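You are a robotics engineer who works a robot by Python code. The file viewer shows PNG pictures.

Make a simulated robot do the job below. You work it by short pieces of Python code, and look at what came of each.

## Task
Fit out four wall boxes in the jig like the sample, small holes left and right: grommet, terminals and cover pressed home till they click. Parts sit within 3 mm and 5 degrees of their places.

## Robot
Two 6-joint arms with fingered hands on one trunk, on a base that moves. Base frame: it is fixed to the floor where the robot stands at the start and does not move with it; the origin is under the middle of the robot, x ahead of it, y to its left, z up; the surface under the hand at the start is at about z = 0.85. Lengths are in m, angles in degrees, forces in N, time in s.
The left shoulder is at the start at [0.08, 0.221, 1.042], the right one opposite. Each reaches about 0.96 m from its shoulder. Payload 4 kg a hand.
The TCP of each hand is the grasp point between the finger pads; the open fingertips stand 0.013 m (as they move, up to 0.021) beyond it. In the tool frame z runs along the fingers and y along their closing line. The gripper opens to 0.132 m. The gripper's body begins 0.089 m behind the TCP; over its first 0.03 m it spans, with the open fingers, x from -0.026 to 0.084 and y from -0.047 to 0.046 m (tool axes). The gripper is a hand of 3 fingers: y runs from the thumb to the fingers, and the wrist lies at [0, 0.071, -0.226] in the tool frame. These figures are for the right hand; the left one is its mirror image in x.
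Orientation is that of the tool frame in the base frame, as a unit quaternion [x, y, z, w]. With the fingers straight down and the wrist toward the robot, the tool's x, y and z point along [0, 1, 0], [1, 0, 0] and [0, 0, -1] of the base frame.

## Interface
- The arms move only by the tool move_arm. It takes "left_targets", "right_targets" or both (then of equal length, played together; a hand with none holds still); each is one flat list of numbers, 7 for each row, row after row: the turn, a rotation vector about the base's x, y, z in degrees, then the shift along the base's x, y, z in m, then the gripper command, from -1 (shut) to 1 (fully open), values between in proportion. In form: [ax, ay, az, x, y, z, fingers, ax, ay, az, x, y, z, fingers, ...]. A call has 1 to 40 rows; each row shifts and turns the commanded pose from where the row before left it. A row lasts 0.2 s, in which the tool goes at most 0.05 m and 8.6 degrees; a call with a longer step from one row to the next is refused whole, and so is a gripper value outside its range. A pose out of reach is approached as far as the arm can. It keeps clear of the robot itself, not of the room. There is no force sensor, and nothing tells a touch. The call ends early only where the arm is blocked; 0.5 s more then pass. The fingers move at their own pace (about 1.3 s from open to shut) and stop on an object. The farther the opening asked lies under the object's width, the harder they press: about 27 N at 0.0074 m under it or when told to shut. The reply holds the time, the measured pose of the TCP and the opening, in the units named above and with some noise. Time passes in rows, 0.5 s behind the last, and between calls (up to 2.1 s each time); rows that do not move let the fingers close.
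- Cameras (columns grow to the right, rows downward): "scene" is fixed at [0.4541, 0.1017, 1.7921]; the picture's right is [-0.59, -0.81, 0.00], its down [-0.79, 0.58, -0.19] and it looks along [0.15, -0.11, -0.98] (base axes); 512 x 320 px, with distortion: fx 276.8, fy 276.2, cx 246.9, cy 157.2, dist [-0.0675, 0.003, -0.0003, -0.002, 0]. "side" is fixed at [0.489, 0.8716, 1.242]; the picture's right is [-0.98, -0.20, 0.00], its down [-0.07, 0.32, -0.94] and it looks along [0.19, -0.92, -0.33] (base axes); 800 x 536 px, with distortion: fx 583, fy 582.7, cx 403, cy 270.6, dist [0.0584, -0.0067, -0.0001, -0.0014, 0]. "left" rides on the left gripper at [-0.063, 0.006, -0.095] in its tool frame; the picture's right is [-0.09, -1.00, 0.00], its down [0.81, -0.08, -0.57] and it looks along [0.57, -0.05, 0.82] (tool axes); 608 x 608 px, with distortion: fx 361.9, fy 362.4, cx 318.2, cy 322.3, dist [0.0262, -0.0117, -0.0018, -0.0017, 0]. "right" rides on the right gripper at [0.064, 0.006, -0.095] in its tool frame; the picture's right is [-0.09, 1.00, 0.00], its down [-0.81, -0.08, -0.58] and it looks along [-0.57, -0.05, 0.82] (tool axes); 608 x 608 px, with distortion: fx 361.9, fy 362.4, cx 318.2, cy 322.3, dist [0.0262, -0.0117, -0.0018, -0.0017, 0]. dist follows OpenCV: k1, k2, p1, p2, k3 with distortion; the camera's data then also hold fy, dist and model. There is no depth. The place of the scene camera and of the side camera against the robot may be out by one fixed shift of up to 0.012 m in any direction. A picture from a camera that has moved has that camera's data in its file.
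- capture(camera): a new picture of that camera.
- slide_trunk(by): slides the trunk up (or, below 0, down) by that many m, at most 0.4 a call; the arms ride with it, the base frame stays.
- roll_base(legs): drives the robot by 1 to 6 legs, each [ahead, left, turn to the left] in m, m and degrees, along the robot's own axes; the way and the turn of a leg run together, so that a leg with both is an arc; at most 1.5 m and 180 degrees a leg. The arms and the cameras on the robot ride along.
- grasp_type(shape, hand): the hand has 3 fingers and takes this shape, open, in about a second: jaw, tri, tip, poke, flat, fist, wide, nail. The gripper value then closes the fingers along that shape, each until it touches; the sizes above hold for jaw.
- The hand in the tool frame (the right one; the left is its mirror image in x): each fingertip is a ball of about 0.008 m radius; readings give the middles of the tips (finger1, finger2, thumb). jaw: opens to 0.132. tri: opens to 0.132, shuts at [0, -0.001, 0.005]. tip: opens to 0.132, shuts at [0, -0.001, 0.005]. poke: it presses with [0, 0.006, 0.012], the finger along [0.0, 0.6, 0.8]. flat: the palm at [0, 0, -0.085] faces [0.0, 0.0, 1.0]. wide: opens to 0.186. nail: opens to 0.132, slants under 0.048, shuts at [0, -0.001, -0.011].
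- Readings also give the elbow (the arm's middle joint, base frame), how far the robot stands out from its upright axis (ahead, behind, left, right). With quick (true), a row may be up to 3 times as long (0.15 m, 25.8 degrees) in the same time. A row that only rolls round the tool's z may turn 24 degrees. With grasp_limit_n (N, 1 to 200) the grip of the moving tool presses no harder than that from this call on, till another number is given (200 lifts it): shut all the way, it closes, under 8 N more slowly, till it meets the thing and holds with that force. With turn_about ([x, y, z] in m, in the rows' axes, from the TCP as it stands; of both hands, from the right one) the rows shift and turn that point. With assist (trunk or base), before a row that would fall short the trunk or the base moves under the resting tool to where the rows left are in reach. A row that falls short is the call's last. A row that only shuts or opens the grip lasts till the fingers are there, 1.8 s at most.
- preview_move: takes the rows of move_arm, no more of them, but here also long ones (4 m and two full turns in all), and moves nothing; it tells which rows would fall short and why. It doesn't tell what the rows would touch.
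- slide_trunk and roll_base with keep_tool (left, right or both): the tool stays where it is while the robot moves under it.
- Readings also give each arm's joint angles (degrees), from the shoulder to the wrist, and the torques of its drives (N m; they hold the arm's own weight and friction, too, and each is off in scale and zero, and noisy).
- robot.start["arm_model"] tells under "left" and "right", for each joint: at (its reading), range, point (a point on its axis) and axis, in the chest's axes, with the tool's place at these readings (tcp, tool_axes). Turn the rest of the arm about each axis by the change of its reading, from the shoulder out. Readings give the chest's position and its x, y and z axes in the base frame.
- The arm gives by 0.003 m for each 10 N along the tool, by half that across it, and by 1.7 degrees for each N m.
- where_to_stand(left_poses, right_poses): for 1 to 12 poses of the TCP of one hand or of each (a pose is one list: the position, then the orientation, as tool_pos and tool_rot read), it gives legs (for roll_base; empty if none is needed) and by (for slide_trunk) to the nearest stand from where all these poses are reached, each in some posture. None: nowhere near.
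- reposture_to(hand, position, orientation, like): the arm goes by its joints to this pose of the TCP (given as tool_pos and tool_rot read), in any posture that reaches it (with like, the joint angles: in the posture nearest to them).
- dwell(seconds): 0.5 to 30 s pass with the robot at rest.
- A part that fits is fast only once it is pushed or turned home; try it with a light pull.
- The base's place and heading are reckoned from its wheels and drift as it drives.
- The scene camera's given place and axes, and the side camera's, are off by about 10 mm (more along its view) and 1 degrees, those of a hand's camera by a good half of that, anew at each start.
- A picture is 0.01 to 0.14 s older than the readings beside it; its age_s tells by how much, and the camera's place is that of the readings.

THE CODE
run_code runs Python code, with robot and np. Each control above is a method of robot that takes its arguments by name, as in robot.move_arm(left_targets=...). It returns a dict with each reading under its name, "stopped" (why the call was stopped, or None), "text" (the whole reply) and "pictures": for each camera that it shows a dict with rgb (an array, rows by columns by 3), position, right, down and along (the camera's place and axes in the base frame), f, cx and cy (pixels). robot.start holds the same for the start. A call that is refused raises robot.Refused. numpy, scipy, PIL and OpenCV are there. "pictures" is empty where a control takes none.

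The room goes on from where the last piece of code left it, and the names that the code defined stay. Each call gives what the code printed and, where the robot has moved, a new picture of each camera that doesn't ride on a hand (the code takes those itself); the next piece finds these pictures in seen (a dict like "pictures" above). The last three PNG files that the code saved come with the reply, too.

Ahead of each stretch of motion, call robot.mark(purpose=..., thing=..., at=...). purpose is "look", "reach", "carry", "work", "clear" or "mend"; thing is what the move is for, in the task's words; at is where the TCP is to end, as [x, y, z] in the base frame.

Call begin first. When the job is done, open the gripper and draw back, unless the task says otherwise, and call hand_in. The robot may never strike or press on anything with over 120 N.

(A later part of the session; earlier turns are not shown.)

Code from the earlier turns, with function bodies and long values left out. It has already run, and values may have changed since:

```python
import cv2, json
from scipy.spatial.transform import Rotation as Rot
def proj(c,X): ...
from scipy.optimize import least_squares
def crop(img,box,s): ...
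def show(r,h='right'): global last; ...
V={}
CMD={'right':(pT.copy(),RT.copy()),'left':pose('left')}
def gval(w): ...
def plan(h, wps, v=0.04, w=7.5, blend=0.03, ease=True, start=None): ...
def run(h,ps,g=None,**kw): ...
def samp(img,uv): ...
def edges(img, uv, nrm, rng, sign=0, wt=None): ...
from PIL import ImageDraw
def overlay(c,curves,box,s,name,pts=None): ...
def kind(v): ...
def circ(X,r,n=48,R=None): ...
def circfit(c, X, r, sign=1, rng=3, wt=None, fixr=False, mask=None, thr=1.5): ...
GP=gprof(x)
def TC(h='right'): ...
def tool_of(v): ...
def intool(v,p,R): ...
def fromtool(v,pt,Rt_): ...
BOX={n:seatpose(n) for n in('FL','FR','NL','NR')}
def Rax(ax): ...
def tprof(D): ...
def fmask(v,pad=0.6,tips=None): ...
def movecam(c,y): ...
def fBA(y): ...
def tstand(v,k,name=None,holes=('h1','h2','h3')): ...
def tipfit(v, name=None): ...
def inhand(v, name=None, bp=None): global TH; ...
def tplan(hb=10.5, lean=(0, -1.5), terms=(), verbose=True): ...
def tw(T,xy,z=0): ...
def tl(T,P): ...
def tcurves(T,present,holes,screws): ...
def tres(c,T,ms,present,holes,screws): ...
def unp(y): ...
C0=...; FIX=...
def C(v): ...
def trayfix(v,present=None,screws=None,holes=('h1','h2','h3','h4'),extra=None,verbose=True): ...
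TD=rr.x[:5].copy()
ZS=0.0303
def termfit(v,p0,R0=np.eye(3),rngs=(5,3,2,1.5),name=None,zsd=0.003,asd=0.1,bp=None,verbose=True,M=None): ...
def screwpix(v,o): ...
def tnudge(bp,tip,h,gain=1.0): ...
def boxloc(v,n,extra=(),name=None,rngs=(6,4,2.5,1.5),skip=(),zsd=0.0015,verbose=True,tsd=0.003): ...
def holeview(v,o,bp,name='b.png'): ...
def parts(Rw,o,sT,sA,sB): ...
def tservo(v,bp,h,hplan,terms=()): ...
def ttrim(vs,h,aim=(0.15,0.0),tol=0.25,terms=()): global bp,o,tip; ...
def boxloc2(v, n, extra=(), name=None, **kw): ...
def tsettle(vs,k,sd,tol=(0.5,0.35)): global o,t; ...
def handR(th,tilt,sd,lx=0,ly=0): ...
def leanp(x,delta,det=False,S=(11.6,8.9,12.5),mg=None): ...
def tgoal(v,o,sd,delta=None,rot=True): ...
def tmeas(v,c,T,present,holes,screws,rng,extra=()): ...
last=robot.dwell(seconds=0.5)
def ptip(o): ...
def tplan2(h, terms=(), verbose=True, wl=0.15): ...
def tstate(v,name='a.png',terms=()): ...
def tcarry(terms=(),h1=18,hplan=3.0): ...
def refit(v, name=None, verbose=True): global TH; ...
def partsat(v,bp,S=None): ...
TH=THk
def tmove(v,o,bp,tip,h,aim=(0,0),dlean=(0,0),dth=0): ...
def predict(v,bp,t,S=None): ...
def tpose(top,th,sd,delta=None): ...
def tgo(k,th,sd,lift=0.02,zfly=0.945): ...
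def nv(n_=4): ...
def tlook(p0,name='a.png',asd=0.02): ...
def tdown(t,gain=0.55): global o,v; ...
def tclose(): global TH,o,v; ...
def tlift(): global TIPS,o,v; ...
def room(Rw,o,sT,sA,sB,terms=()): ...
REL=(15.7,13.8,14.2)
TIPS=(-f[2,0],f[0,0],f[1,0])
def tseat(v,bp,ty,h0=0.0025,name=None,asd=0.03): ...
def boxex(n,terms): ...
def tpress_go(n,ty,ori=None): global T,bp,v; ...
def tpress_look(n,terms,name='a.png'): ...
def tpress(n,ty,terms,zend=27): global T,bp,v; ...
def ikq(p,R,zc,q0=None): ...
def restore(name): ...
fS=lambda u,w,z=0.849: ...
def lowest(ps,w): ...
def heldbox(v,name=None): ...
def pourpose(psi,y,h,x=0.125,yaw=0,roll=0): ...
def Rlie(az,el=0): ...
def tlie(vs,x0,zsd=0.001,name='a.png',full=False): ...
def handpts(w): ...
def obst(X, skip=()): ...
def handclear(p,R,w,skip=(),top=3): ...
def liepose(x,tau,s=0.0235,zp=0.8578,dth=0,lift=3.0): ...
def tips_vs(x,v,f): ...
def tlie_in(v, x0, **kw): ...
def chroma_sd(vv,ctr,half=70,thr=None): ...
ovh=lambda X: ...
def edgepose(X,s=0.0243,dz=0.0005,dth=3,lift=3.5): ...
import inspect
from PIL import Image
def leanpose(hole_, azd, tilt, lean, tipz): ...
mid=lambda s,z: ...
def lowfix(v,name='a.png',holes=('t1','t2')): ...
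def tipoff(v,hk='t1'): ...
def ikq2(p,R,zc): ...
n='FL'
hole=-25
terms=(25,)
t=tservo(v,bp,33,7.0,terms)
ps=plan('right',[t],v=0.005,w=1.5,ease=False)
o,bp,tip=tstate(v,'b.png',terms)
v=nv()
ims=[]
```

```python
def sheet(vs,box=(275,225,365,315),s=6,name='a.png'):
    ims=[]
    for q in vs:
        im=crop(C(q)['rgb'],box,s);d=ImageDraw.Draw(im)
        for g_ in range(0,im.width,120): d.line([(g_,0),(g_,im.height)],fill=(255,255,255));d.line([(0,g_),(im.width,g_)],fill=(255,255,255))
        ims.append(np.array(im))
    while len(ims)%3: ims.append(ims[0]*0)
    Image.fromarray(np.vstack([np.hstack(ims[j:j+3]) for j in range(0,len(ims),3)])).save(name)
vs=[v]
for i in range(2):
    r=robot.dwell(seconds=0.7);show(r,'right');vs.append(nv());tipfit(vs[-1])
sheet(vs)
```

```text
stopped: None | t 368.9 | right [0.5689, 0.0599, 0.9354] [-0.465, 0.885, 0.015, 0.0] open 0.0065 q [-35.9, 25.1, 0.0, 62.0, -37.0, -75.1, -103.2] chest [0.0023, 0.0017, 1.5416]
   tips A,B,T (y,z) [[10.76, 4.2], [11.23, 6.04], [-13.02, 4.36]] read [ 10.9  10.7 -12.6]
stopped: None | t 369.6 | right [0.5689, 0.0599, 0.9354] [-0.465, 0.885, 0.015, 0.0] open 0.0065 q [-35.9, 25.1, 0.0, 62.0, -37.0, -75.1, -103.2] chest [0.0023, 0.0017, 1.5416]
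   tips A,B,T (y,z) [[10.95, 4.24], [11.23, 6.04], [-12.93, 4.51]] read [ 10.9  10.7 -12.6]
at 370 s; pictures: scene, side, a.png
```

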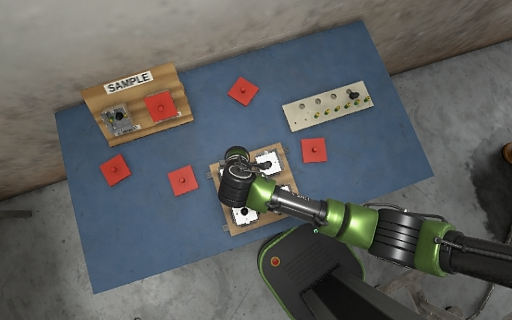

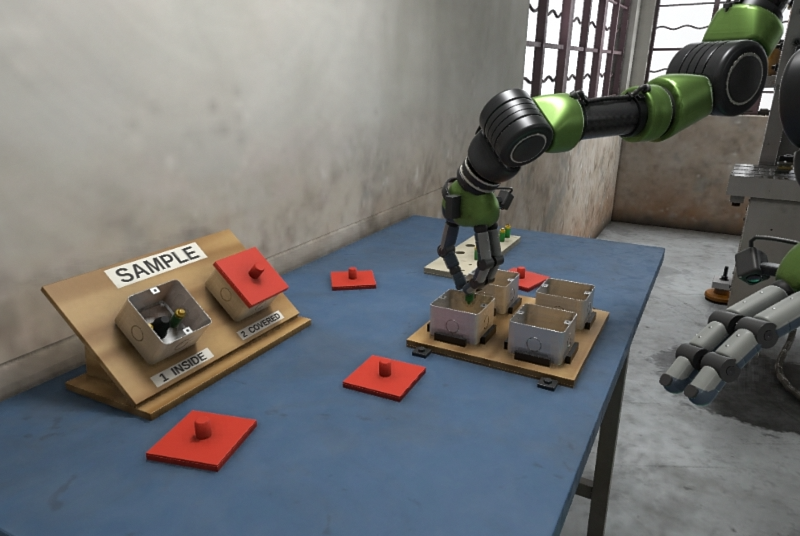

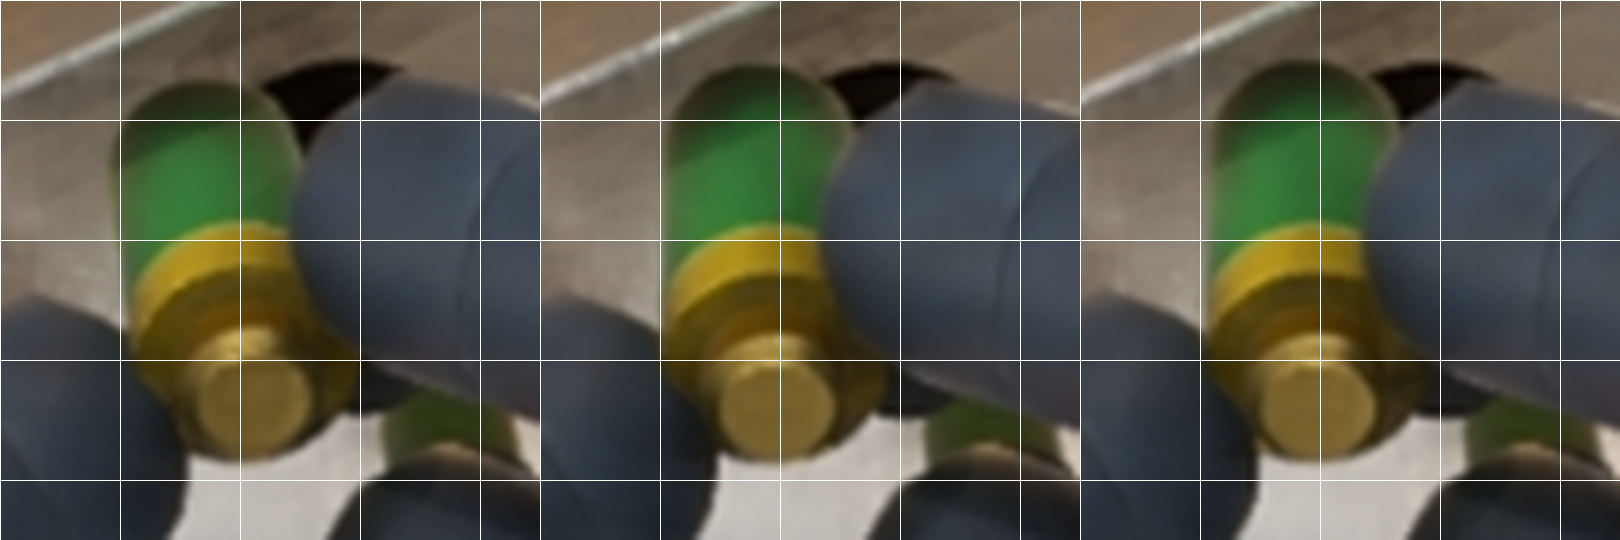

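```python
def normv(v):
    q=v+'n';V[q]=dict(V[v]);im=V[v]['rgb'];V[q]['rgb']=(im/(im.sum(2,keepdims=True)+25)*330).astype(np.float32)
    if v in FIX: FIX[q]=FIX[v]
    return q
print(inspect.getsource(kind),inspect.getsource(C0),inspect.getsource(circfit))
a_=np.array([-0.015,0.08,-0.996]);a_/=np.linalg.norm(a_);T_=(np.array([5.2,0.35,3.0])/1000-a_*0.027,Rax(a_))
for q in ('v196','v197','v198','v199','v201','v202'):
    o_=termfit(normv(q),*fromtool(q,*T_),zsd=1e-5,asd=0.1,bp=BOX['FL'] if q>'v197' else None,name='a.png',verbose=False)
    p_,R_=intool(q,*o_);print(q,'top',((p_+R_[:,2]*0.027)*1000).round(2),'axis',R_[:,2].round(3),'tip',((p_-R_[:,2]*0.006)*1000).round(2),screwpix(q,o_))
```

```text
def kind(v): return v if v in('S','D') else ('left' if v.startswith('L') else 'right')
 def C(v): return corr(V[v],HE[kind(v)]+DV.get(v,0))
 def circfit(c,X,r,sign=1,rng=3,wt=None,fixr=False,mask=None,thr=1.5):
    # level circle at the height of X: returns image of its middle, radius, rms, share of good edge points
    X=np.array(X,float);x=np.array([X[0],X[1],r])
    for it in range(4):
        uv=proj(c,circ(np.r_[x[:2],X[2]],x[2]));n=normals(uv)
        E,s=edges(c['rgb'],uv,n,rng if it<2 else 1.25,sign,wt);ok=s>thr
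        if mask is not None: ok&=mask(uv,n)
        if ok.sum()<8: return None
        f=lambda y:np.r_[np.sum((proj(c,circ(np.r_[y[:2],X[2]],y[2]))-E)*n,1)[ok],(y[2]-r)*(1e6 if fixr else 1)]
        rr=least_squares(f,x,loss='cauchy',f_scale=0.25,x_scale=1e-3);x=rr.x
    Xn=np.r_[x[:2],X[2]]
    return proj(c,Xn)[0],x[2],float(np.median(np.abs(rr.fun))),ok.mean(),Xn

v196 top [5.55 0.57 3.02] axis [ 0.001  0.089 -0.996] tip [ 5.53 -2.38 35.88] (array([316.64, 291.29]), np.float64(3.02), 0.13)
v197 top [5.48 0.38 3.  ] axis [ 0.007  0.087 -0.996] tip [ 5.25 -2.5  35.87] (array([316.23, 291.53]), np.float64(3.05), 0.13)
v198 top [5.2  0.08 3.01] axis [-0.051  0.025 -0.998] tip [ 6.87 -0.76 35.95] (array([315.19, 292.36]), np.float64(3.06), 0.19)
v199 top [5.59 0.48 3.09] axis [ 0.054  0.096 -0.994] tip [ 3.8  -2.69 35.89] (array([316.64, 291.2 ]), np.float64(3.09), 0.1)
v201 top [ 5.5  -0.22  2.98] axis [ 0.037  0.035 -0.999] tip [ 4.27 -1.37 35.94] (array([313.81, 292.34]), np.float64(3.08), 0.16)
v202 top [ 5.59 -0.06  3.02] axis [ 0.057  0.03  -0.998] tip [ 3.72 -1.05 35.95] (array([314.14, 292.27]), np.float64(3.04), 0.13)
at 370 s; pictures: a.png
```

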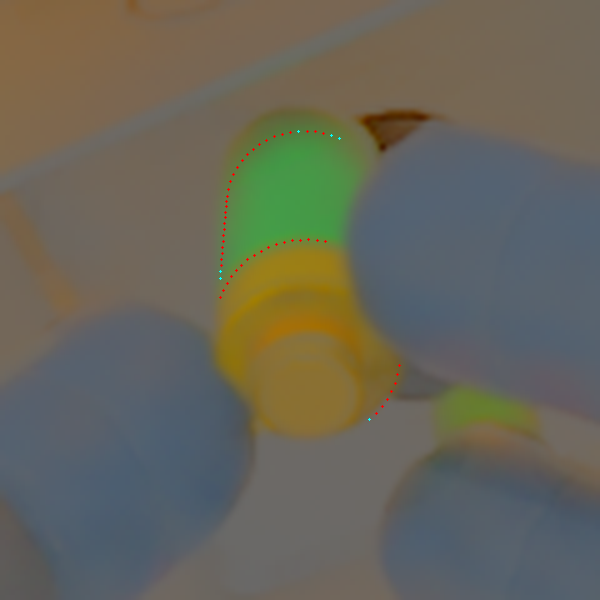

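```python
from scipy.ndimage import gaussian_filter,map_coordinates
from scipy.optimize import minimize
def gradim(v,s=0.7):
    im=V[v]['rgb'];im=np.sqrt(np.clip(im,0,None)+4)*16
    return [np.stack([gaussian_filter(im[...,i],s,order=o_) for i in range(3)],-1) for o_ in ((0,1),(1,0))]
def tcurv(ct,top,ax,use):
    # outline pieces of a terminal in the tool frame: points and a second point outward
    R=Rax(ax);p=top-ax*0.027;cc=R.T@(ct['position']-p);a0=np.arctan2(cc[1],cc[0]);out={}
    ring=lambda r,z,an:p+np.c_[r*np.cos(an),r*np.sin(an),0*an+z]@R.T
    an=a0+np.radians(np.linspace(-80,80,33));full=a0+np.radians(np.arange(0,360,7.5));back=a0+np.radians(np.linspace(100,260,25))
    out['base']=(ring(.0061,-.0002,an),ring(.0062,-.0004,an));out['band']=(ring(.0061,.0215,an),ring(.0062,.0213,an));out['collar']=(ring(.0061,.0269,full),ring(.0062,.0269,full))
    out['screw']=(ring(.00305,ZS,full),ring(.00315,ZS,full))
    da=np.arccos(.0061/np.hypot(*cc[:2]));zs=np.linspace(0.001,0.026,16)
    for nm,sg in (('s1',1),('s2',-1)): out[nm]=(ring(.0061,zs,0*zs+a0+sg*da),ring(.0062,zs,0*zs+a0+sg*da))
    return {k_:out[k_] for k_ in use}
def edgefit(v,top0,ax0,use=('base','band','collar','screw','s1','s2'),bp=None,name=None,span=0.08,verbose=True):
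    ct=dict(TC('right'));ct['rgb']=V[v]['rgb'];gx,gy=gradim(v);M=fmask(v);tp,tR=tool_of(v)
    def P(x): a=np.array([x[2],x[3],-1.]);return np.array([x[0],x[1],top0[2]]),a/np.linalg.norm(a)
    def vis(x):
        top,a=P(x);o_={}
        H=cv2.convexHull(proj(ct,np.r_[circ(top+a*0.0005,0.004,24,Rax(a)),circ(top+a*0.0033,0.0038,24,Rax(a))]).astype(np.float32))
        for k_,(X,X2) in tcurv(ct,top,a,use).items():
            uv=proj(ct,X);iu=uv.round().astype(int);ok=M[iu[:,1],iu[:,0]]==0
            if k_=='collar': ok&=np.array([cv2.pointPolygonTest(H,(float(a_),float(b_)),True)<-1 for a_,b_ in uv])
            if bp is not None:
                cb=bp[1].T@(C(v)['position']-bp[0]);Xq=(tp+X@tR.T-bp[0])@bp[1];Y=Xq+(cb-Xq)*((0.049-Xq[:,2])/(cb[2]-Xq[:,2]))[:,None]
                ok&=(Xq[:,2]>0.05)|(np.abs(Y[:,:2]).max(1)<0.0355)
            o_[k_]=ok
        return o_
    x=np.r_[top0[:2],ax0[:2]/-ax0[2]];OK=vis(x)
    def sc(x,det=False):
        tot={}
        for k_,(X,X2) in tcurv(ct,*P(x),use).items():
            uv=proj(ct,X);tn=np.gradient(uv,axis=0);nn=np.c_[tn[:,1],-tn[:,0]];nn/=np.linalg.norm(nn,axis=1,keepdims=True)+1e-9;ok=OK[k_]
            if ok.sum(): g=samp(gx,uv[ok])*nn[ok,:1]+samp(gy,uv[ok])*nn[ok,1:];tot[k_]=np.log1p(np.linalg.norm(g,axis=1)/4).sum()
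        return tot if det else -sum(tot.values())
    S_=np.array([3e-4,3e-4,.015,.015]);res=[]
    for dx in np.linspace(-span,span,3):
        for dy in np.linspace(-span,span,3):
            x0=x+[0,0,dx*0.6,dy*0.6];r=minimize(lambda y:sc(x0+y*S_),np.zeros(4),method='Nelder-Mead',options=dict(initial_simplex=np.r_[[np.zeros(4)],np.eye(4)],xatol=0.02,fatol=0.01));res.append((r.fun,x0+r.x*S_))
    res.sort(key=lambda r:r[0]);x=res[0][1];top,a=P(x)
    if verbose: print(v,'top',(top*1000).round(2),'axis',a.round(3),'tip',((top-a*0.033)*1000).round(2),'score %.1f'%-res[0][0],{k_:int(OK[k_].sum()) for k_ in OK})
    if name:
        m=proj(ct,top-a*0.01)[0].astype(int);overlay(ct,[(proj(ct,X)[OK[k_]],'red') for k_,(X,X2) in tcurv(ct,top,a,use).items()],np.r_[m-45,m+45],8,name)
    return top-a*0.027,Rax(a)
top0=np.array([5.2,0.3,3.0])/1000;a0=np.array([-0.015,0.07,-0.996])
for q in ('v196','v197','v198','v199','v201','v202'):
    edgefit(q,top0,a0,bp=BOX['FL'] if q>'v197' else None,name='a.png' if q=='v199' else ('b.png' if q=='v202' else None))
    edgefit(q,top0,a0,use=('band','collar','screw'));edgefit(q,top0,a0,use=('collar','screw'))
```

```text
v196 top [5.39 0.51 3.  ] axis [-0.009  0.093 -0.996] tip [ 5.69 -2.57 35.85] score 253.2 {'base': 33, 'band': 24, 'collar': 28, 'screw': 48, 's1': 14, 's2': 0}
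v196 top [5.45 0.52 3.  ] axis [-0.057  0.092 -0.994] tip [ 7.34 -2.5  35.81] score 186.7 {'band': 24, 'collar': 28, 'screw': 48}
v196 top [5.37 0.5  3.  ] axis [-0.046  0.096 -0.994] tip [ 6.9  -2.68 35.81] score 138.5 {'collar': 28, 'screw': 48}
v197 top [5.24 0.39 3.  ] axis [-0.024  0.093 -0.995] tip [ 6.04 -2.69 35.85] score 281.8 {'base': 33, 'band': 24, 'collar': 28, 'screw': 48, 's1': 14, 's2': 0}
v197 top [5.25 0.35 3.  ] axis [-0.065  0.106 -0.992] tip [ 7.37 -3.14 35.75] score 192.7 {'band': 24, 'collar': 28, 'screw': 48}
v197 top [5.25 0.37 3.  ] axis [-0.069  0.09  -0.994] tip [ 7.51 -2.59 35.79] score 142.3 {'collar': 28, 'screw': 48}
v198 top [5.15 0.18 3.  ] axis [-0.04   0.039 -0.998] tip [ 6.49 -1.12 35.95] score 230.9 {'base': 29, 'band': 19, 'collar': 19, 'screw': 40, 's1': 12, 's2': 0}
v198 top [5.17 0.14 3.  ] axis [-0.049  0.06  -0.997] tip [ 6.8  -1.84 35.9 ] score 154.0 {'band': 19, 'collar': 19, 'screw': 40}
v198 top [ 4.58 -0.1   3.  ] axis [-0.07   0.131 -0.989] tip [ 6.89 -4.42 35.64] score 120.3 {'collar': 19, 'screw': 40}
v199 top [5.1  0.45 3.  ] axis [-0.006  0.114 -0.993] tip [ 5.31 -3.32 35.78] score 229.1 {'base': 29, 'band': 19, 'collar': 19, 'screw': 40, 's1': 12, 's2': 0}
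v199 top [5.29 0.49 3.  ] axis [-0.073  0.123 -0.99 ] tip [ 7.71 -3.56 35.66] score 148.2 {'band': 19, 'collar': 19, 'screw': 40}
v199 top [5.11 0.45 3.  ] axis [-0.04   0.127 -0.991] tip [ 6.42 -3.73 35.71] score 110.3 {'collar': 19, 'screw': 40}
v201 top [ 5.15 -0.32  3.  ] axis [-0.039  0.046 -0.998] tip [ 6.43 -1.85 35.94] score 258.9 {'base': 29, 'band': 20, 'collar': 21, 'screw': 48, 's1': 13, 's2': 0}
v201 top [ 5.17 -0.32  3.  ] axis [-0.046  0.054 -0.997] tip [ 6.7  -2.1  35.92] score 171.3 {'band': 20, 'collar': 21, 'screw': 48}
v201 top [ 4.99 -0.26  3.  ] axis [-0.114  0.052 -0.992] tip [ 8.75 -1.99 35.74] score 135.7 {'collar': 21, 'screw': 48}
v202 top [ 5.18 -0.14  3.  ] axis [-0.047  0.03  -0.998] tip [ 6.73 -1.12 35.95] score 258.5 {'base': 29, 'band': 20, 'collar': 21, 'screw': 48, 's1': 13, 's2': 0}
v202 top [ 5.13 -0.09  3.  ] axis [-0.121  0.036 -0.992] tip [ 9.13 -1.26 35.74] score 175.0 {'band': 20, 'collar': 21, 'screw': 48}
v202 top [ 5.05 -0.09  3.  ] axis [-0.108  0.037 -0.993] tip [ 8.61 -1.31 35.78] score 135.3 {'collar': 21, 'screw': 48}
at 370 s; pictures: a.png, b.png
```

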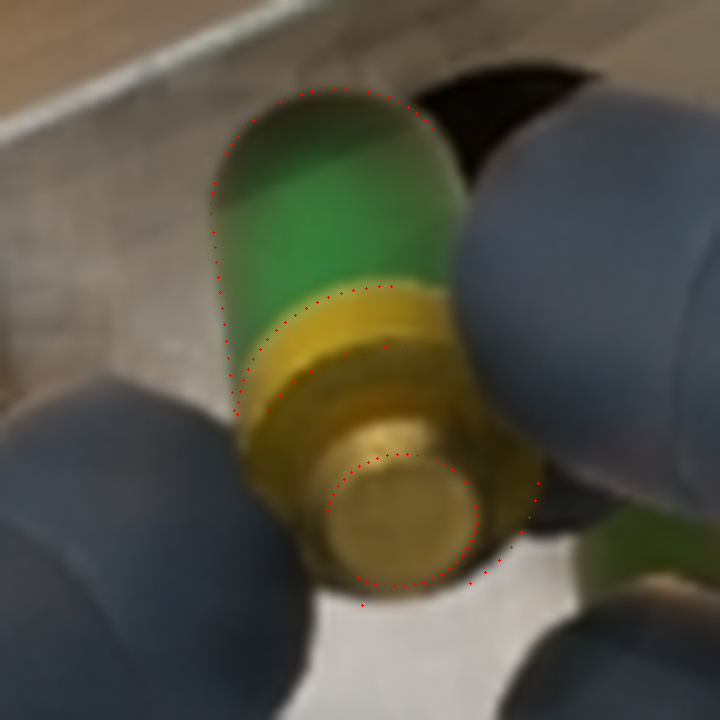

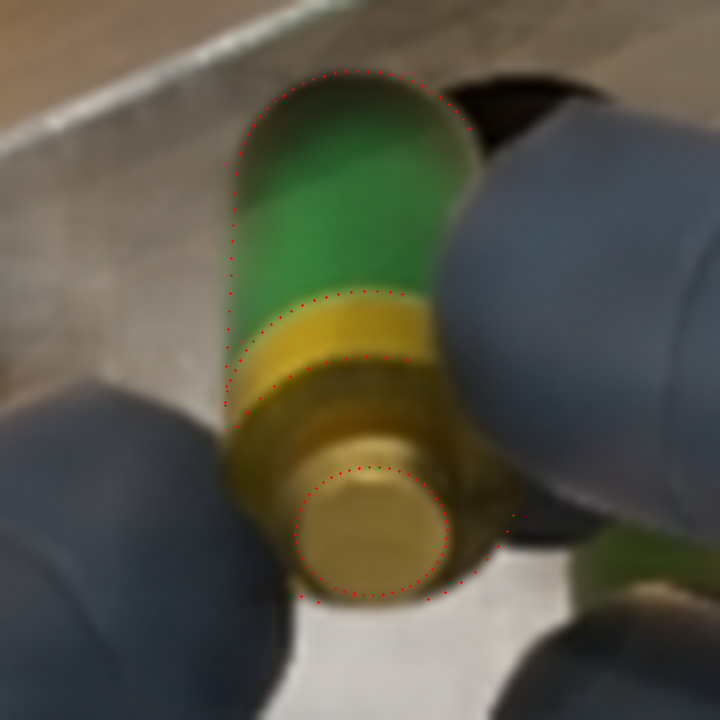

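```python
def setTH(top,tip):
    global TH
    top=np.array(top,float)/1000;tip=np.array(tip,float)/1000;a=np.r_[(top-tip[:2].tolist().__add__([0]))[:2]/0.033,-1.] if False else np.r_[(top[:2]-tip[:2])/0.033,0];a[2]=-np.sqrt(1-a@a);TH=(top-a*0.027,Rax(a))
setTH((5.2,0.25,3.0),(6.05,-2.2))
def tstate2(v,name='b.png',terms=()):
    o=fromtool(v,*TH);ex=[(GP,BOX[n][0]+[0,0,0.0013],BOX[n][1]),(tprof(TD),*o)]+[(tprof(TD)+[(0.004,0.027),(0.004,0.031)],BOX[n][0]+BOX[n][1]@[0,ty/1000,0.0013],BOX[n][1]) for ty in terms]
    bp=boxloc2(v,n,ex,name);tp,tR=tool_of(v);tip=bp[1].T@(o[0]-0.006*o[1][:,2]-bp[0])*1000-[0,hole,1.25];ax=bp[1].T@o[1][:,2]
    Rb,ob=bp[1].T@tR,bp[1].T@(tp-bp[0])*1000
    print('   pin tip from hole',tip.round(2),'lean',np.degrees(ax[:2]).round(1),'tcp',ob.round(1),'room',room(Rb,ob,*TIPS,terms).round(1),room(Rb,ob,*REL,terms).round(1))
    return o,bp,tip
v='v202';o,bp,tip=tstate2(v,None,terms)
t=tservo(v,bp,11,7.0,terms);print((t[0]-CMD['right'][0])*1000,np.degrees(Rot.from_matrix(t[1]@CMD['right'][1].T).as_rotvec()))
ps=plan('right',[(t[0]+[0,0,0.012],t[1]),t],v=0.007,w=1.5,ease=True,blend=0.002);print(len(ps));run('right',ps)
v=nv();o,bp,tip=tstate2(v,'b.png',terms);edgefit(v,top0,a0,use=('band','collar','screw','s1'),bp=bp,name='a.png');f=tipfit(v)
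```

```text
v202 FL box moved (box axes) [-0.32 -1.99 -0.05] yaw 0.18 tilt [-0.02  0.04] score 86
   pin tip from hole [ 1.34  0.4  33.41] lean [-2.2  1.4] tcp [  2.  -19.   70.7] room [11.2  9.9 18.4] [10.5 10.2 16.3]
   h 7.0 th, lean [-18.6  -1.8   1.7] [  1.  -19.2  44.2] [[0.3, -0.0, 0.7], [-0.6, -0.6, -0.6]]
[ -1.0421   0.0509 -22.4472] [-0.1446  0.5276 -0.1793]
5
stopped: None | t 371.1 | right [0.5684, 0.0597, 0.9118] [-0.465, 0.885, 0.014, -0.006] open 0.0072 q [-36.0, 26.4, 0.0, 56.1, -37.9, -72.0, -100.5] chest [0.0024, 0.0019, 1.5416]
   meas-cmd mm [ 3.4 -0.5 -0.1] deg [-0.38  0.01  0.32] tq [0.72, 16.21, -0.96, 6.15, -0.55, 0.1, -0.05]
v203 FL box moved (box axes) [-0.14 -1.56  0.56] yaw 0.20 tilt [-0.01  0.05] score 422
   pin tip from hole [ 0.22  0.13 10.69] lean [-1.9  2. ] tcp [  1.1 -18.9  47.9] room [1.4 0.3 3.2] [0.5 0.9 1.6]
v203 top [5.05 0.11 3.  ] axis [-0.106  0.085 -0.991] tip [ 8.56 -2.69 35.69] score 172.1 {'band': 20, 'collar': 21, 'screw': 48, 's1': 7}
   tips A,B,T (y,z) [[11.18, 4.31], [11.02, 6.46], [-12.84, 3.72]] read [ 10.9  10.7 -12.6]
at 371 s; pictures: scene, side, b.png, a.png
```

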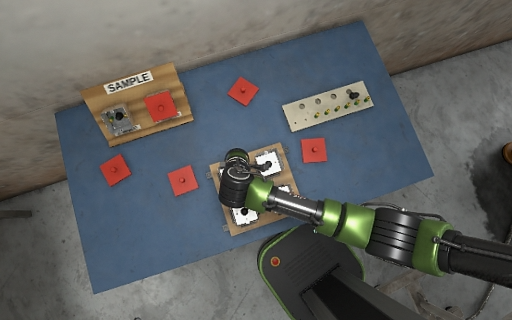

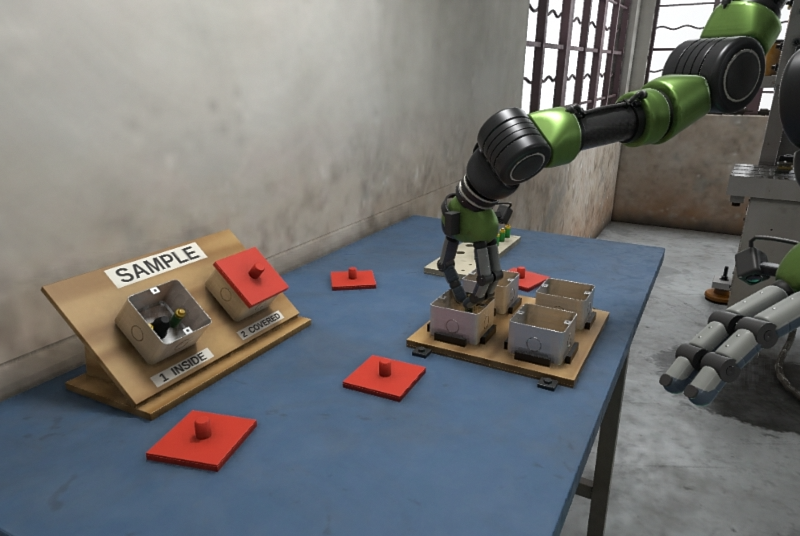

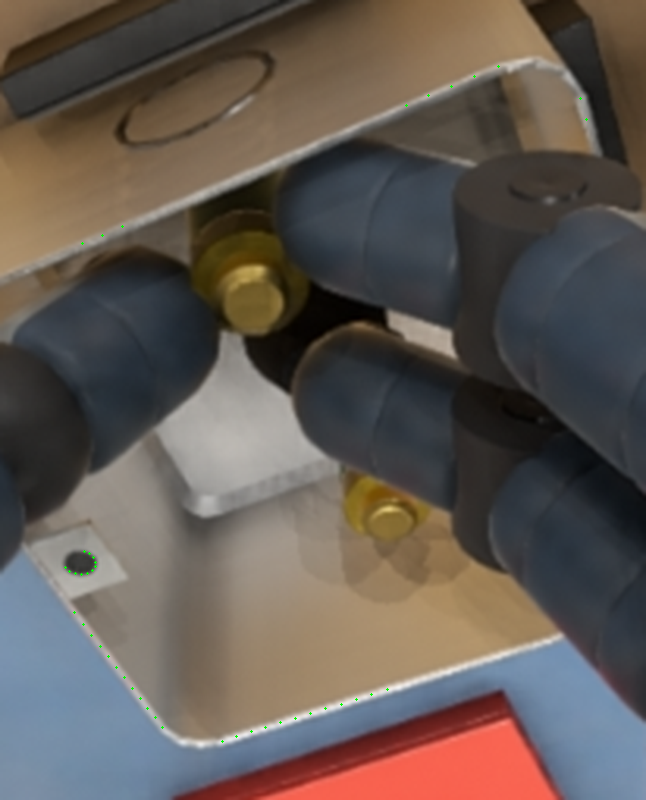

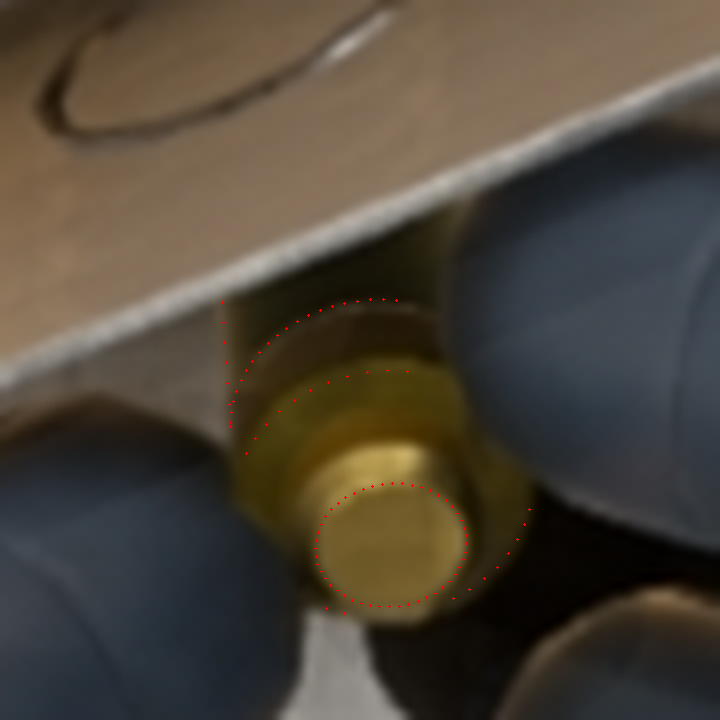

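```python
t=tmove(v,o,bp,tip,7.0,(-0.5,0.0));print(partsat(v,bp),predict(v,bp,t),(t[0]-CMD['right'][0])*1000)
p0=CMD['right'][0];run('right',[(p0+(t[0]-p0)*s,t[1]) for s in (0.55,1,1)])
v=nv();o,bp,tip=tstate2(v,'b.png',terms);edgefit(v,top0,a0,use=('band','collar','screw','s1'),bp=bp,name='a.png');f=tipfit(v);print(partsat(v,bp))
```

```text
[[6.8, 3.0, 12.9, 16.6], [5.9, 2.1, 11.6, 20.8], [11.6, 24.6, 5.2, 6.5]] [[5.2, 2.1, 13.0, 14.6], [2.7, 1.9, 10.2, 19.5], [8.9, 24.5, 2.2, 3.0]] [-0.7317  0.071  -3.6873]
stopped: None | t 371.8 | right [0.5669, 0.0585, 0.9091] [-0.465, 0.885, 0.014, -0.005] open 0.0059 q [-36.1, 26.4, 0.0, 55.8, -38.0, -71.7, -100.2] chest [0.0023, 0.0018, 1.5416]
   meas-cmd mm [ 2.6 -1.7  0.9] deg [-0.33 -0.1   0.32] tq [0.46, 15.33, -1.64, 5.33, -0.3, 0.13, -0.05]
v204 FL box moved (box axes) [ 0.52 -3.67 -0.45] yaw 0.29 tilt [0.   0.04] score 433
   pin tip from hole [-0.63  0.36  7.97] lean [-2.1  1.9] tcp [  0.1 -18.7  45.2] room [1.  0.1 0.8] [ 0.1 -0.8 -0.9]
v204 top [4.68 0.05 3.  ] axis [-0.065  0.052 -0.997] tip [ 6.84 -1.66 35.89] score 163.2 {'band': 20, 'collar': 21, 'screw': 48, 's1': 6}
   tips A,B,T (y,z) [[10.78, 4.67], [10.96, 6.42], [-12.84, 4.26]] read [ 10.9  10.7 -12.6]
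[[5.9, 2.6, 13.0, 14.8], [3.3, 2.2, 10.3, 19.8], [9.2, 24.8, 2.8, 4.0]]
at 372 s; pictures: scene, side, b.png, a.png
```

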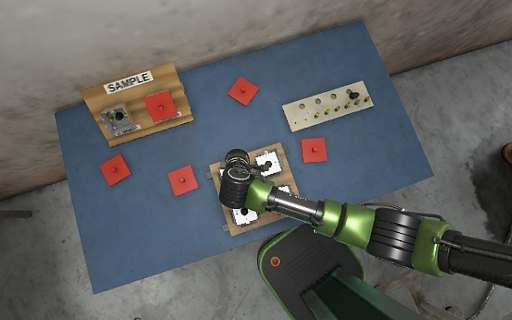

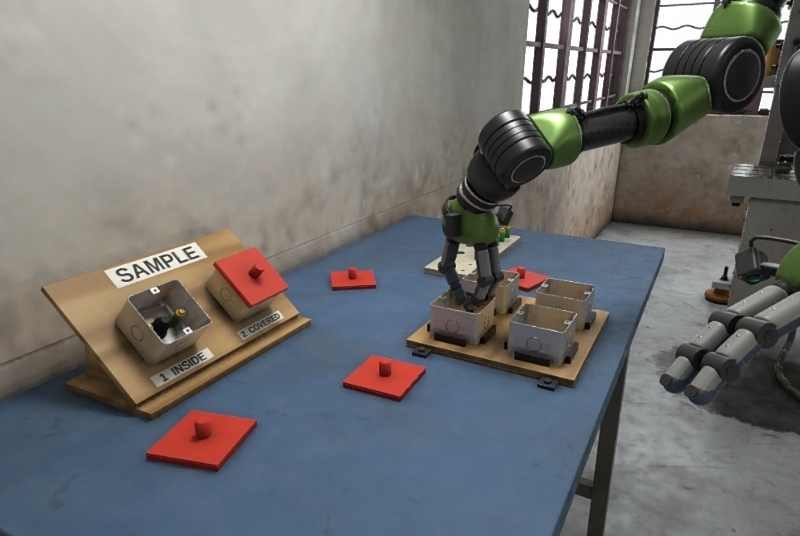

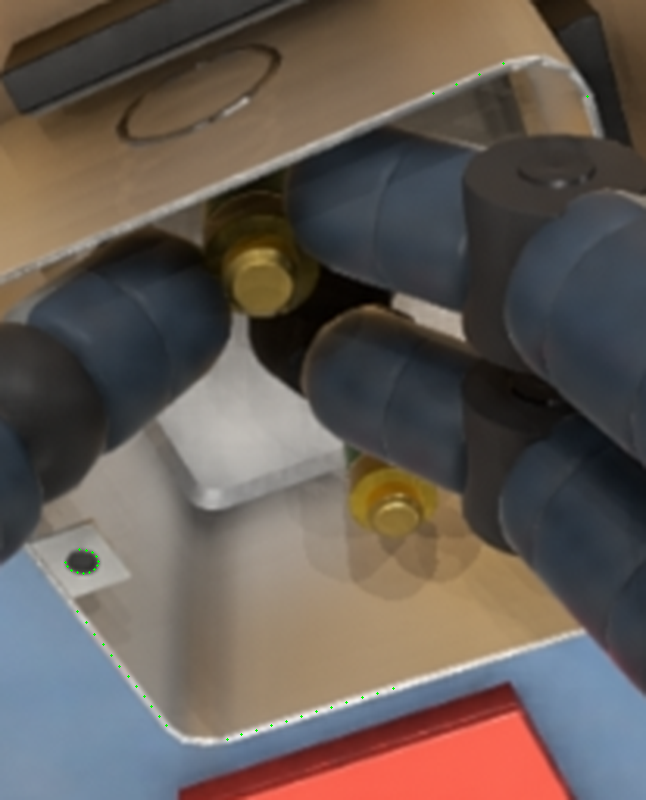

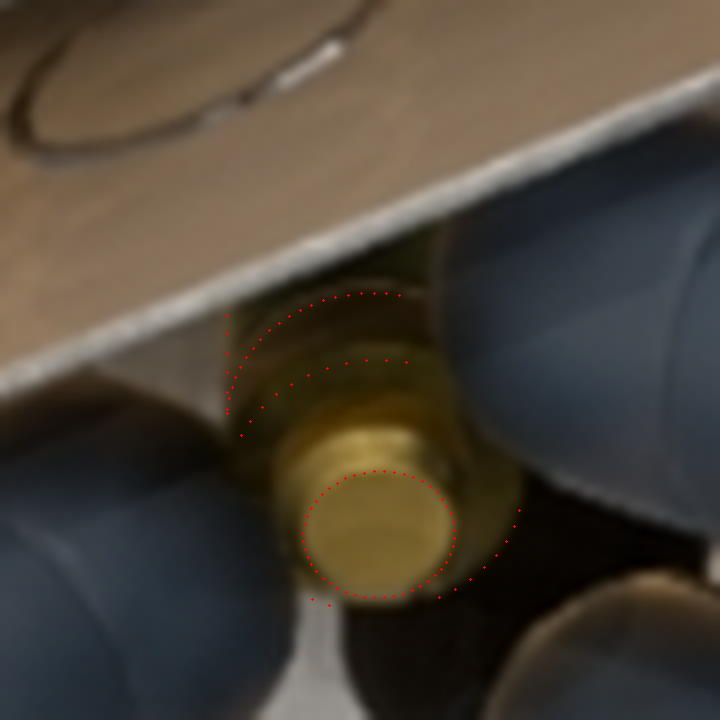

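```python
v=nv(16)
def bright(q,box=(288,248,344,312),s=9,gam=0.5):
    im=V[q]['rgb'];x0,y0,x1,y1=box;sub=im[y0:y1,x0:x1];m=np.percentile(sub,99);im2=255*(np.clip(im/m,0,1))**gam
    out=crop(im2,box,s);d=ImageDraw.Draw(out)
    for g_ in range(0,700,10*s): d.line([(g_,0),(g_,12)],fill=(255,255,255));d.line([(0,g_),(12,g_)],fill=(255,255,255))
    return np.array(out)
Image.fromarray(np.vstack([np.hstack([bright(q) for q in qs]) for qs in (('v197','v199','v202'),('v198','v203',v))])).save('a.png')
for q in ('v203',v): print(screwpix(q,fromtool(q,*TH)))
```

```text
(array([315.16, 292.27]), np.float64(3.11), 0.12)
(array([314.57, 292.13]), np.float64(3.06), 0.09)
at 372 s; pictures: a.png
```

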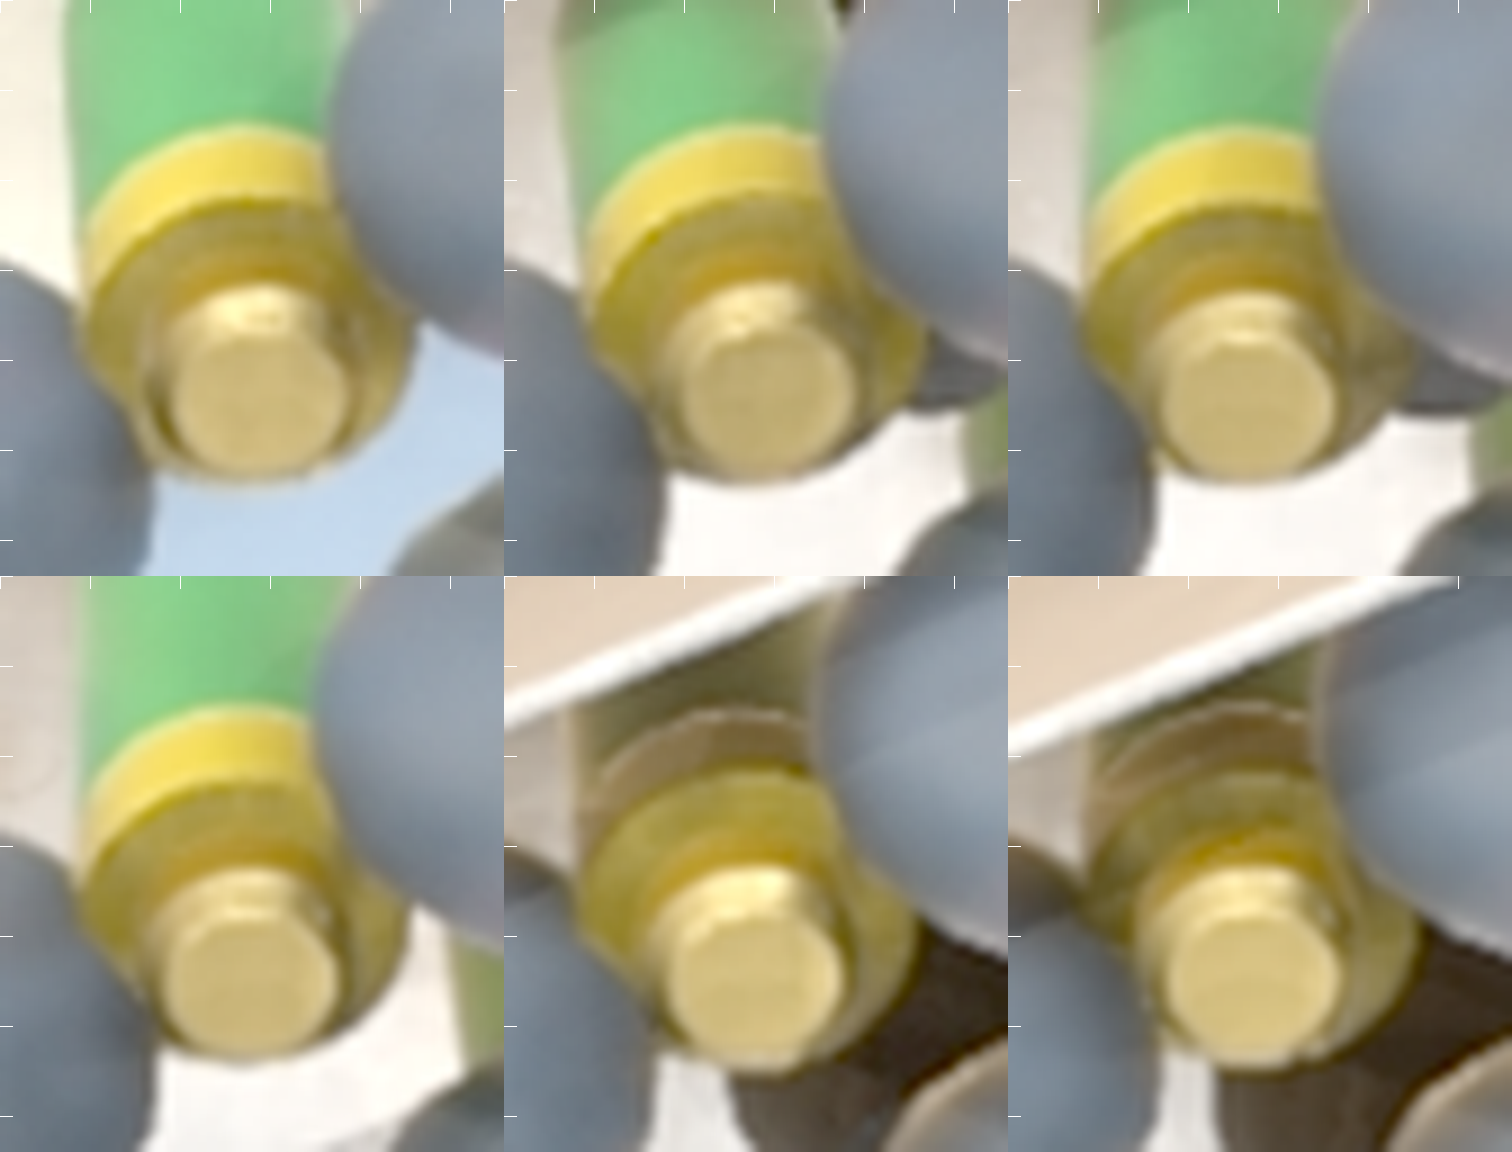

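```python
robot.mark(purpose='carry',thing='terminal',at=list(map(float,CMD['right'][0])))
run('right',[CMD['right']],gval(0.0096))
v=nv(12);o,bp,tip=tstate2(v,'b.png',terms);edgefit(v,top0,a0,use=('band','collar','screw','s1'),bp=bp);f=tipfit(v);print(screwpix(v,o))
Image.fromarray(np.hstack([bright(q) for q in ('v197','v205',v)])).save('a.png')
```

```text
stopped: None | t 372.7 | right [0.5669, 0.0583, 0.9088] [-0.465, 0.885, 0.014, -0.005] open 0.0103 q [-36.1, 26.4, 0.0, 55.7, -38.0, -71.7, -100.2] chest [0.0024, 0.0018, 1.5416]
   meas-cmd mm [ 2.6 -1.9  0.6] deg [-0.33 -0.1   0.32] tq [-0.21, 14.42, -1.14, 6.5, -0.25, -0.07, -0.06]
v206 FL box moved (box axes) [ 0.2  -3.91 -0.46] yaw -0.30 tilt [-0.    0.04] score 457
   pin tip from hole [-0.01  0.4   7.75] lean [-2.   1.9] tcp [  0.7 -18.7  45. ] room [1.2 0.3 0.9] [ 0.1 -0.4 -0.7]
v206 top [ 4.47 -0.42  3.  ] axis [ 0.024  0.055 -0.998] tip [ 3.66 -2.22 35.94] score 169.1 {'band': 23, 'collar': 25, 'screw': 48, 's1': 5}
   tips A,B,T (y,z) [[11.75, 3.58], [12.86, 6.44], [-13.07, 6.74]] read [ 12.2  12.8 -12.6]
(array([313.44, 293.44]), np.float64(3.07), 0.14)
at 373 s; pictures: scene, side, b.png, a.png
```

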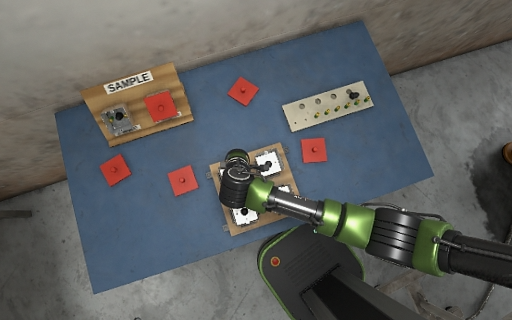

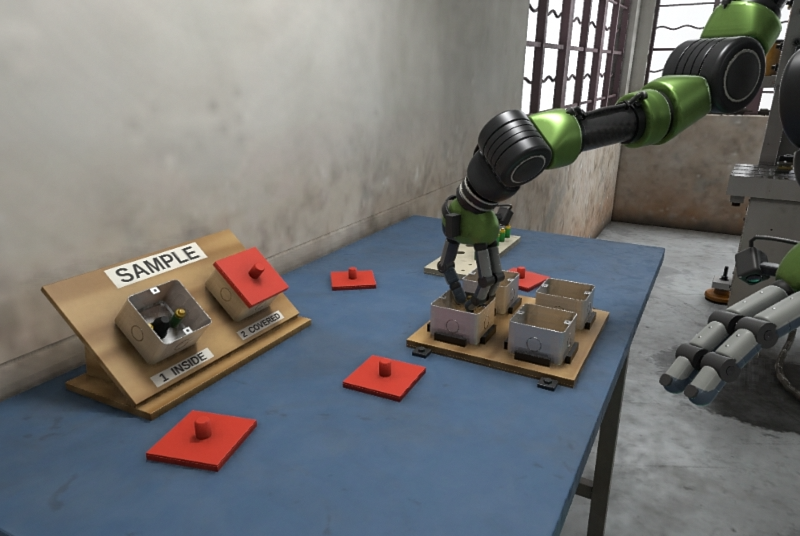

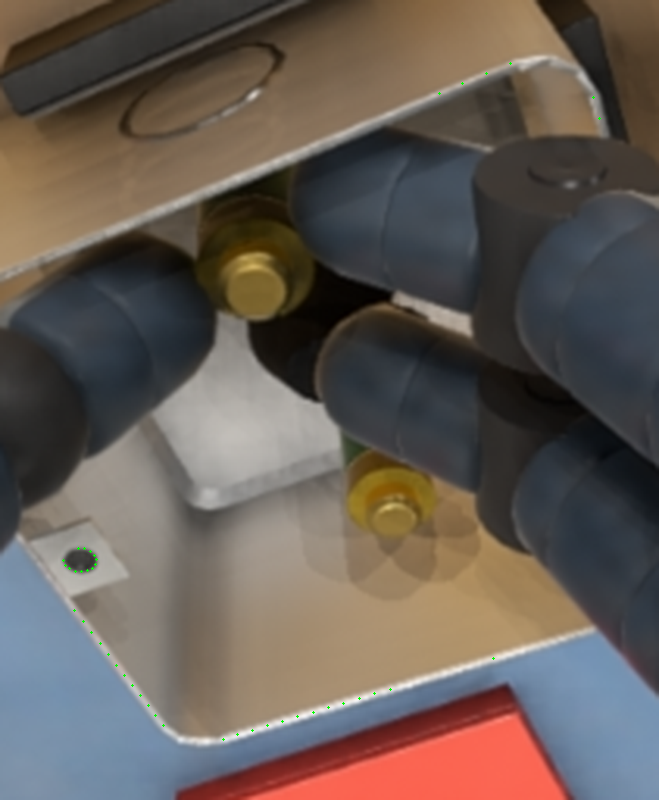

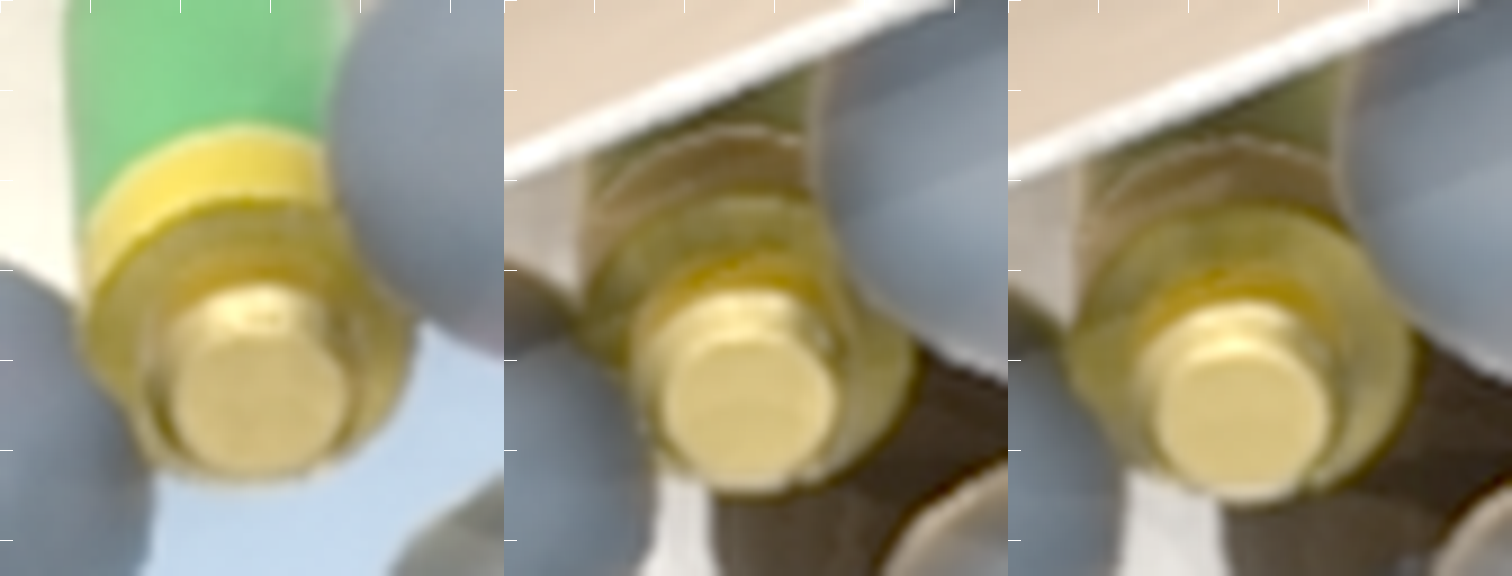

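```python
def headfit(v,top0=top0,ax0=np.array([-0.026,0.07,-0.997]),bp=None,name=None,verbose=True,rb=None):
    ct=dict(TC('right'));im=V[v]['rgb'];ct['rgb']=im;M=fmask(v,0.4);R=Rax(ax0);a=R[:,2];tp,tR=tool_of(v);p=top0-a*0.027
    hue=(im[...,0]-im[...,1])/(im[...,0]+im[...,1]+6)*300;hue=np.repeat(hue[...,None],3,2).astype(np.float32)
    cc=R.T@(ct['position']-p);a0=np.arctan2(cc[1],cc[0]);out={};L=[]
    for nm,z,r,an,img,sg in (('screw',ZS,.00305,a0+np.radians(np.arange(0,360,7.5)),im,-1),('band',.0215,.0061,a0+np.radians(np.linspace(-66,66,45)),hue,-1)):
        x=np.array([0,0,r]);ring=lambda y:p+np.c_[y[0]+y[2]*np.cos(an),y[1]+y[2]*np.sin(an),0*an+z]@R.T
        if nm=='band': x[:2]=out['screw'][:2]
        for rng in (3,1.5,1.25):
            uv=proj(ct,ring(x));nn=proj(ct,ring(x+[0,0,1e-4]))-uv;tn=np.gradient(uv,axis=0);n2=np.c_[tn[:,1],-tn[:,0]];n2/=np.linalg.norm(n2,axis=1,keepdims=True);nn=n2*np.sign(np.sum(n2*nn,1))[:,None]
            E,s=edges(img,uv,nn,rng,sg);iu=uv.round().astype(int);ok=(s>2)&(M[iu[:,1],iu[:,0]]==0)
            if bp is not None:
                cb=bp[1].T@(C(v)['position']-bp[0]);Xq=(tp+ring(x)@tR.T-bp[0])@bp[1];Y=Xq+(cb-Xq)*((0.049-Xq[:,2])/(cb[2]-Xq[:,2]))[:,None];ok&=(Xq[:,2]>0.05)|(np.abs(Y[:,:2]).max(1)<0.0358)
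            rr=least_squares(lambda y:np.r_[np.sum((proj(ct,ring(y))-E)*nn,1)[ok],(y[2]-r)*(1e6 if (nm=='band' and rb) else 1)],x,loss='cauchy',f_scale=0.2,x_scale=1e-3);x=rr.x
        out[nm]=x;out[nm+'c']=p+R@np.r_[x[:2],z];L.append((E[ok],'red'));out[nm+'q']=(int(ok.sum()),round(float(np.median(np.abs(rr.fun))),2))
    d=(out['screwc']-out['bandc']);ax=d/np.linalg.norm(d);tip=out['screwc']-ax*(ZS+0.006)
    if verbose: print(v,'screw',(out['screwc']*1000).round(2)[:2],'band',(out['bandc']*1000).round(2)[:2],'r %.2f'%(out['band'][2]*1000),out['bandq'],'tip',(tip*1000).round(2)[:2])
    if name:
        cg=dict(ct);cg['rgb']=255*(np.clip(im/np.percentile(im[248:312,288:344],99),0,1))**0.5;overlay(cg,L,np.array([288,248,344,312]),12,name)
    return out['screwc'],tip
truth={'v196':(5.69,-2.57),'v197':(6.04,-2.69),'v198':(6.49,-1.12),'v199':(5.31,-3.32),'v201':(6.43,-1.85),'v202':(6.73,-1.12)}
for q in ('v196','v197','v198','v199','v201','v202','v203','v205','v206'):
    b_=bp if q>'v197' else None
    headfit(q,bp=b_,name='a.png' if q=='v206' else ('b.png' if q=='v199' else None));headfit(q,bp=b_,rb=True);print('      truth',truth.get(q))
```

```text
v196 screw [5.24 0.82] band [5.91 0.05] r 5.90 (36, 0.08) tip [ 8.03 -2.34]
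v196 screw [5.24 0.82] band [5.7 0.1] r 6.10 (35, 0.05) tip [ 7.16 -2.14]
      truth (5.69, -2.57)
v197 screw [5.17 0.68] band [ 5.91 -0.09] r 5.81 (37, 0.09) tip [ 8.23 -2.49]
v197 screw [5.17 0.68] band [5.61 0.  ] r 6.10 (35, 0.06) tip [ 6.98 -2.12]
      truth (6.04, -2.69)
v198 screw [4.93 0.3 ] band [ 5.99 -0.27] r 5.63 (30, 0.08) tip [ 9.28 -2.06]
v198 screw [4.93 0.3 ] band [ 5.51 -0.11] r 6.10 (29, 0.08) tip [ 7.31 -1.4 ]
      truth (6.49, -1.12)
v199 screw [5.25 0.85] band [5.68 0.  ] r 6.06 (29, 0.03) tip [ 7.04 -2.64]
v199 screw [5.25 0.85] band [5.64 0.02] r 6.10 (29, 0.04) tip [ 6.88 -2.58]
      truth (5.31, -3.32)
v201 screw [ 4.96 -0.11] band [ 6.   -0.63] r 5.67 (31, 0.1) tip [ 9.23 -2.23]
v201 screw [ 4.96 -0.11] band [ 5.56 -0.52] r 6.10 (30, 0.06) tip [ 7.43 -1.78]
      truth (6.43, -1.85)
v202 screw [4.99 0.  ] band [ 6.24 -0.48] r 5.49 (31, 0.06) tip [10.13 -1.99]
v202 screw [4.99 0.  ] band [ 5.61 -0.31] r 6.10 (30, 0.09) tip [ 7.55 -1.29]
      truth (6.73, -1.12)
v203 screw [4.87 0.35] band [ 4.8  -0.38] r 6.10 (25, 0.06) tip [ 4.6  -2.67]
v203 screw [4.87 0.35] band [ 4.81 -0.38] r 6.10 (26, 0.06) tip [ 4.62 -2.64]
      truth None
v205 screw [5.   0.15] band [ 4.44 -0.19] r 6.69 (27, 0.13) tip [ 2.69 -1.27]
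v205 screw [5.   0.15] band [ 5.05 -0.3 ] r 6.10 (26, 0.11) tip [ 5.2  -1.74]
      truth None
v206 screw [ 4.45 -0.47] band [ 4.33 -0.73] r 6.37 (34, 0.06) tip [ 3.96 -1.53]
v206 screw [ 4.45 -0.47] band [ 4.63 -0.74] r 6.10 (33, 0.08) tip [ 5.19 -1.56]
      truth None
at 373 s; pictures: b.png, a.png
```

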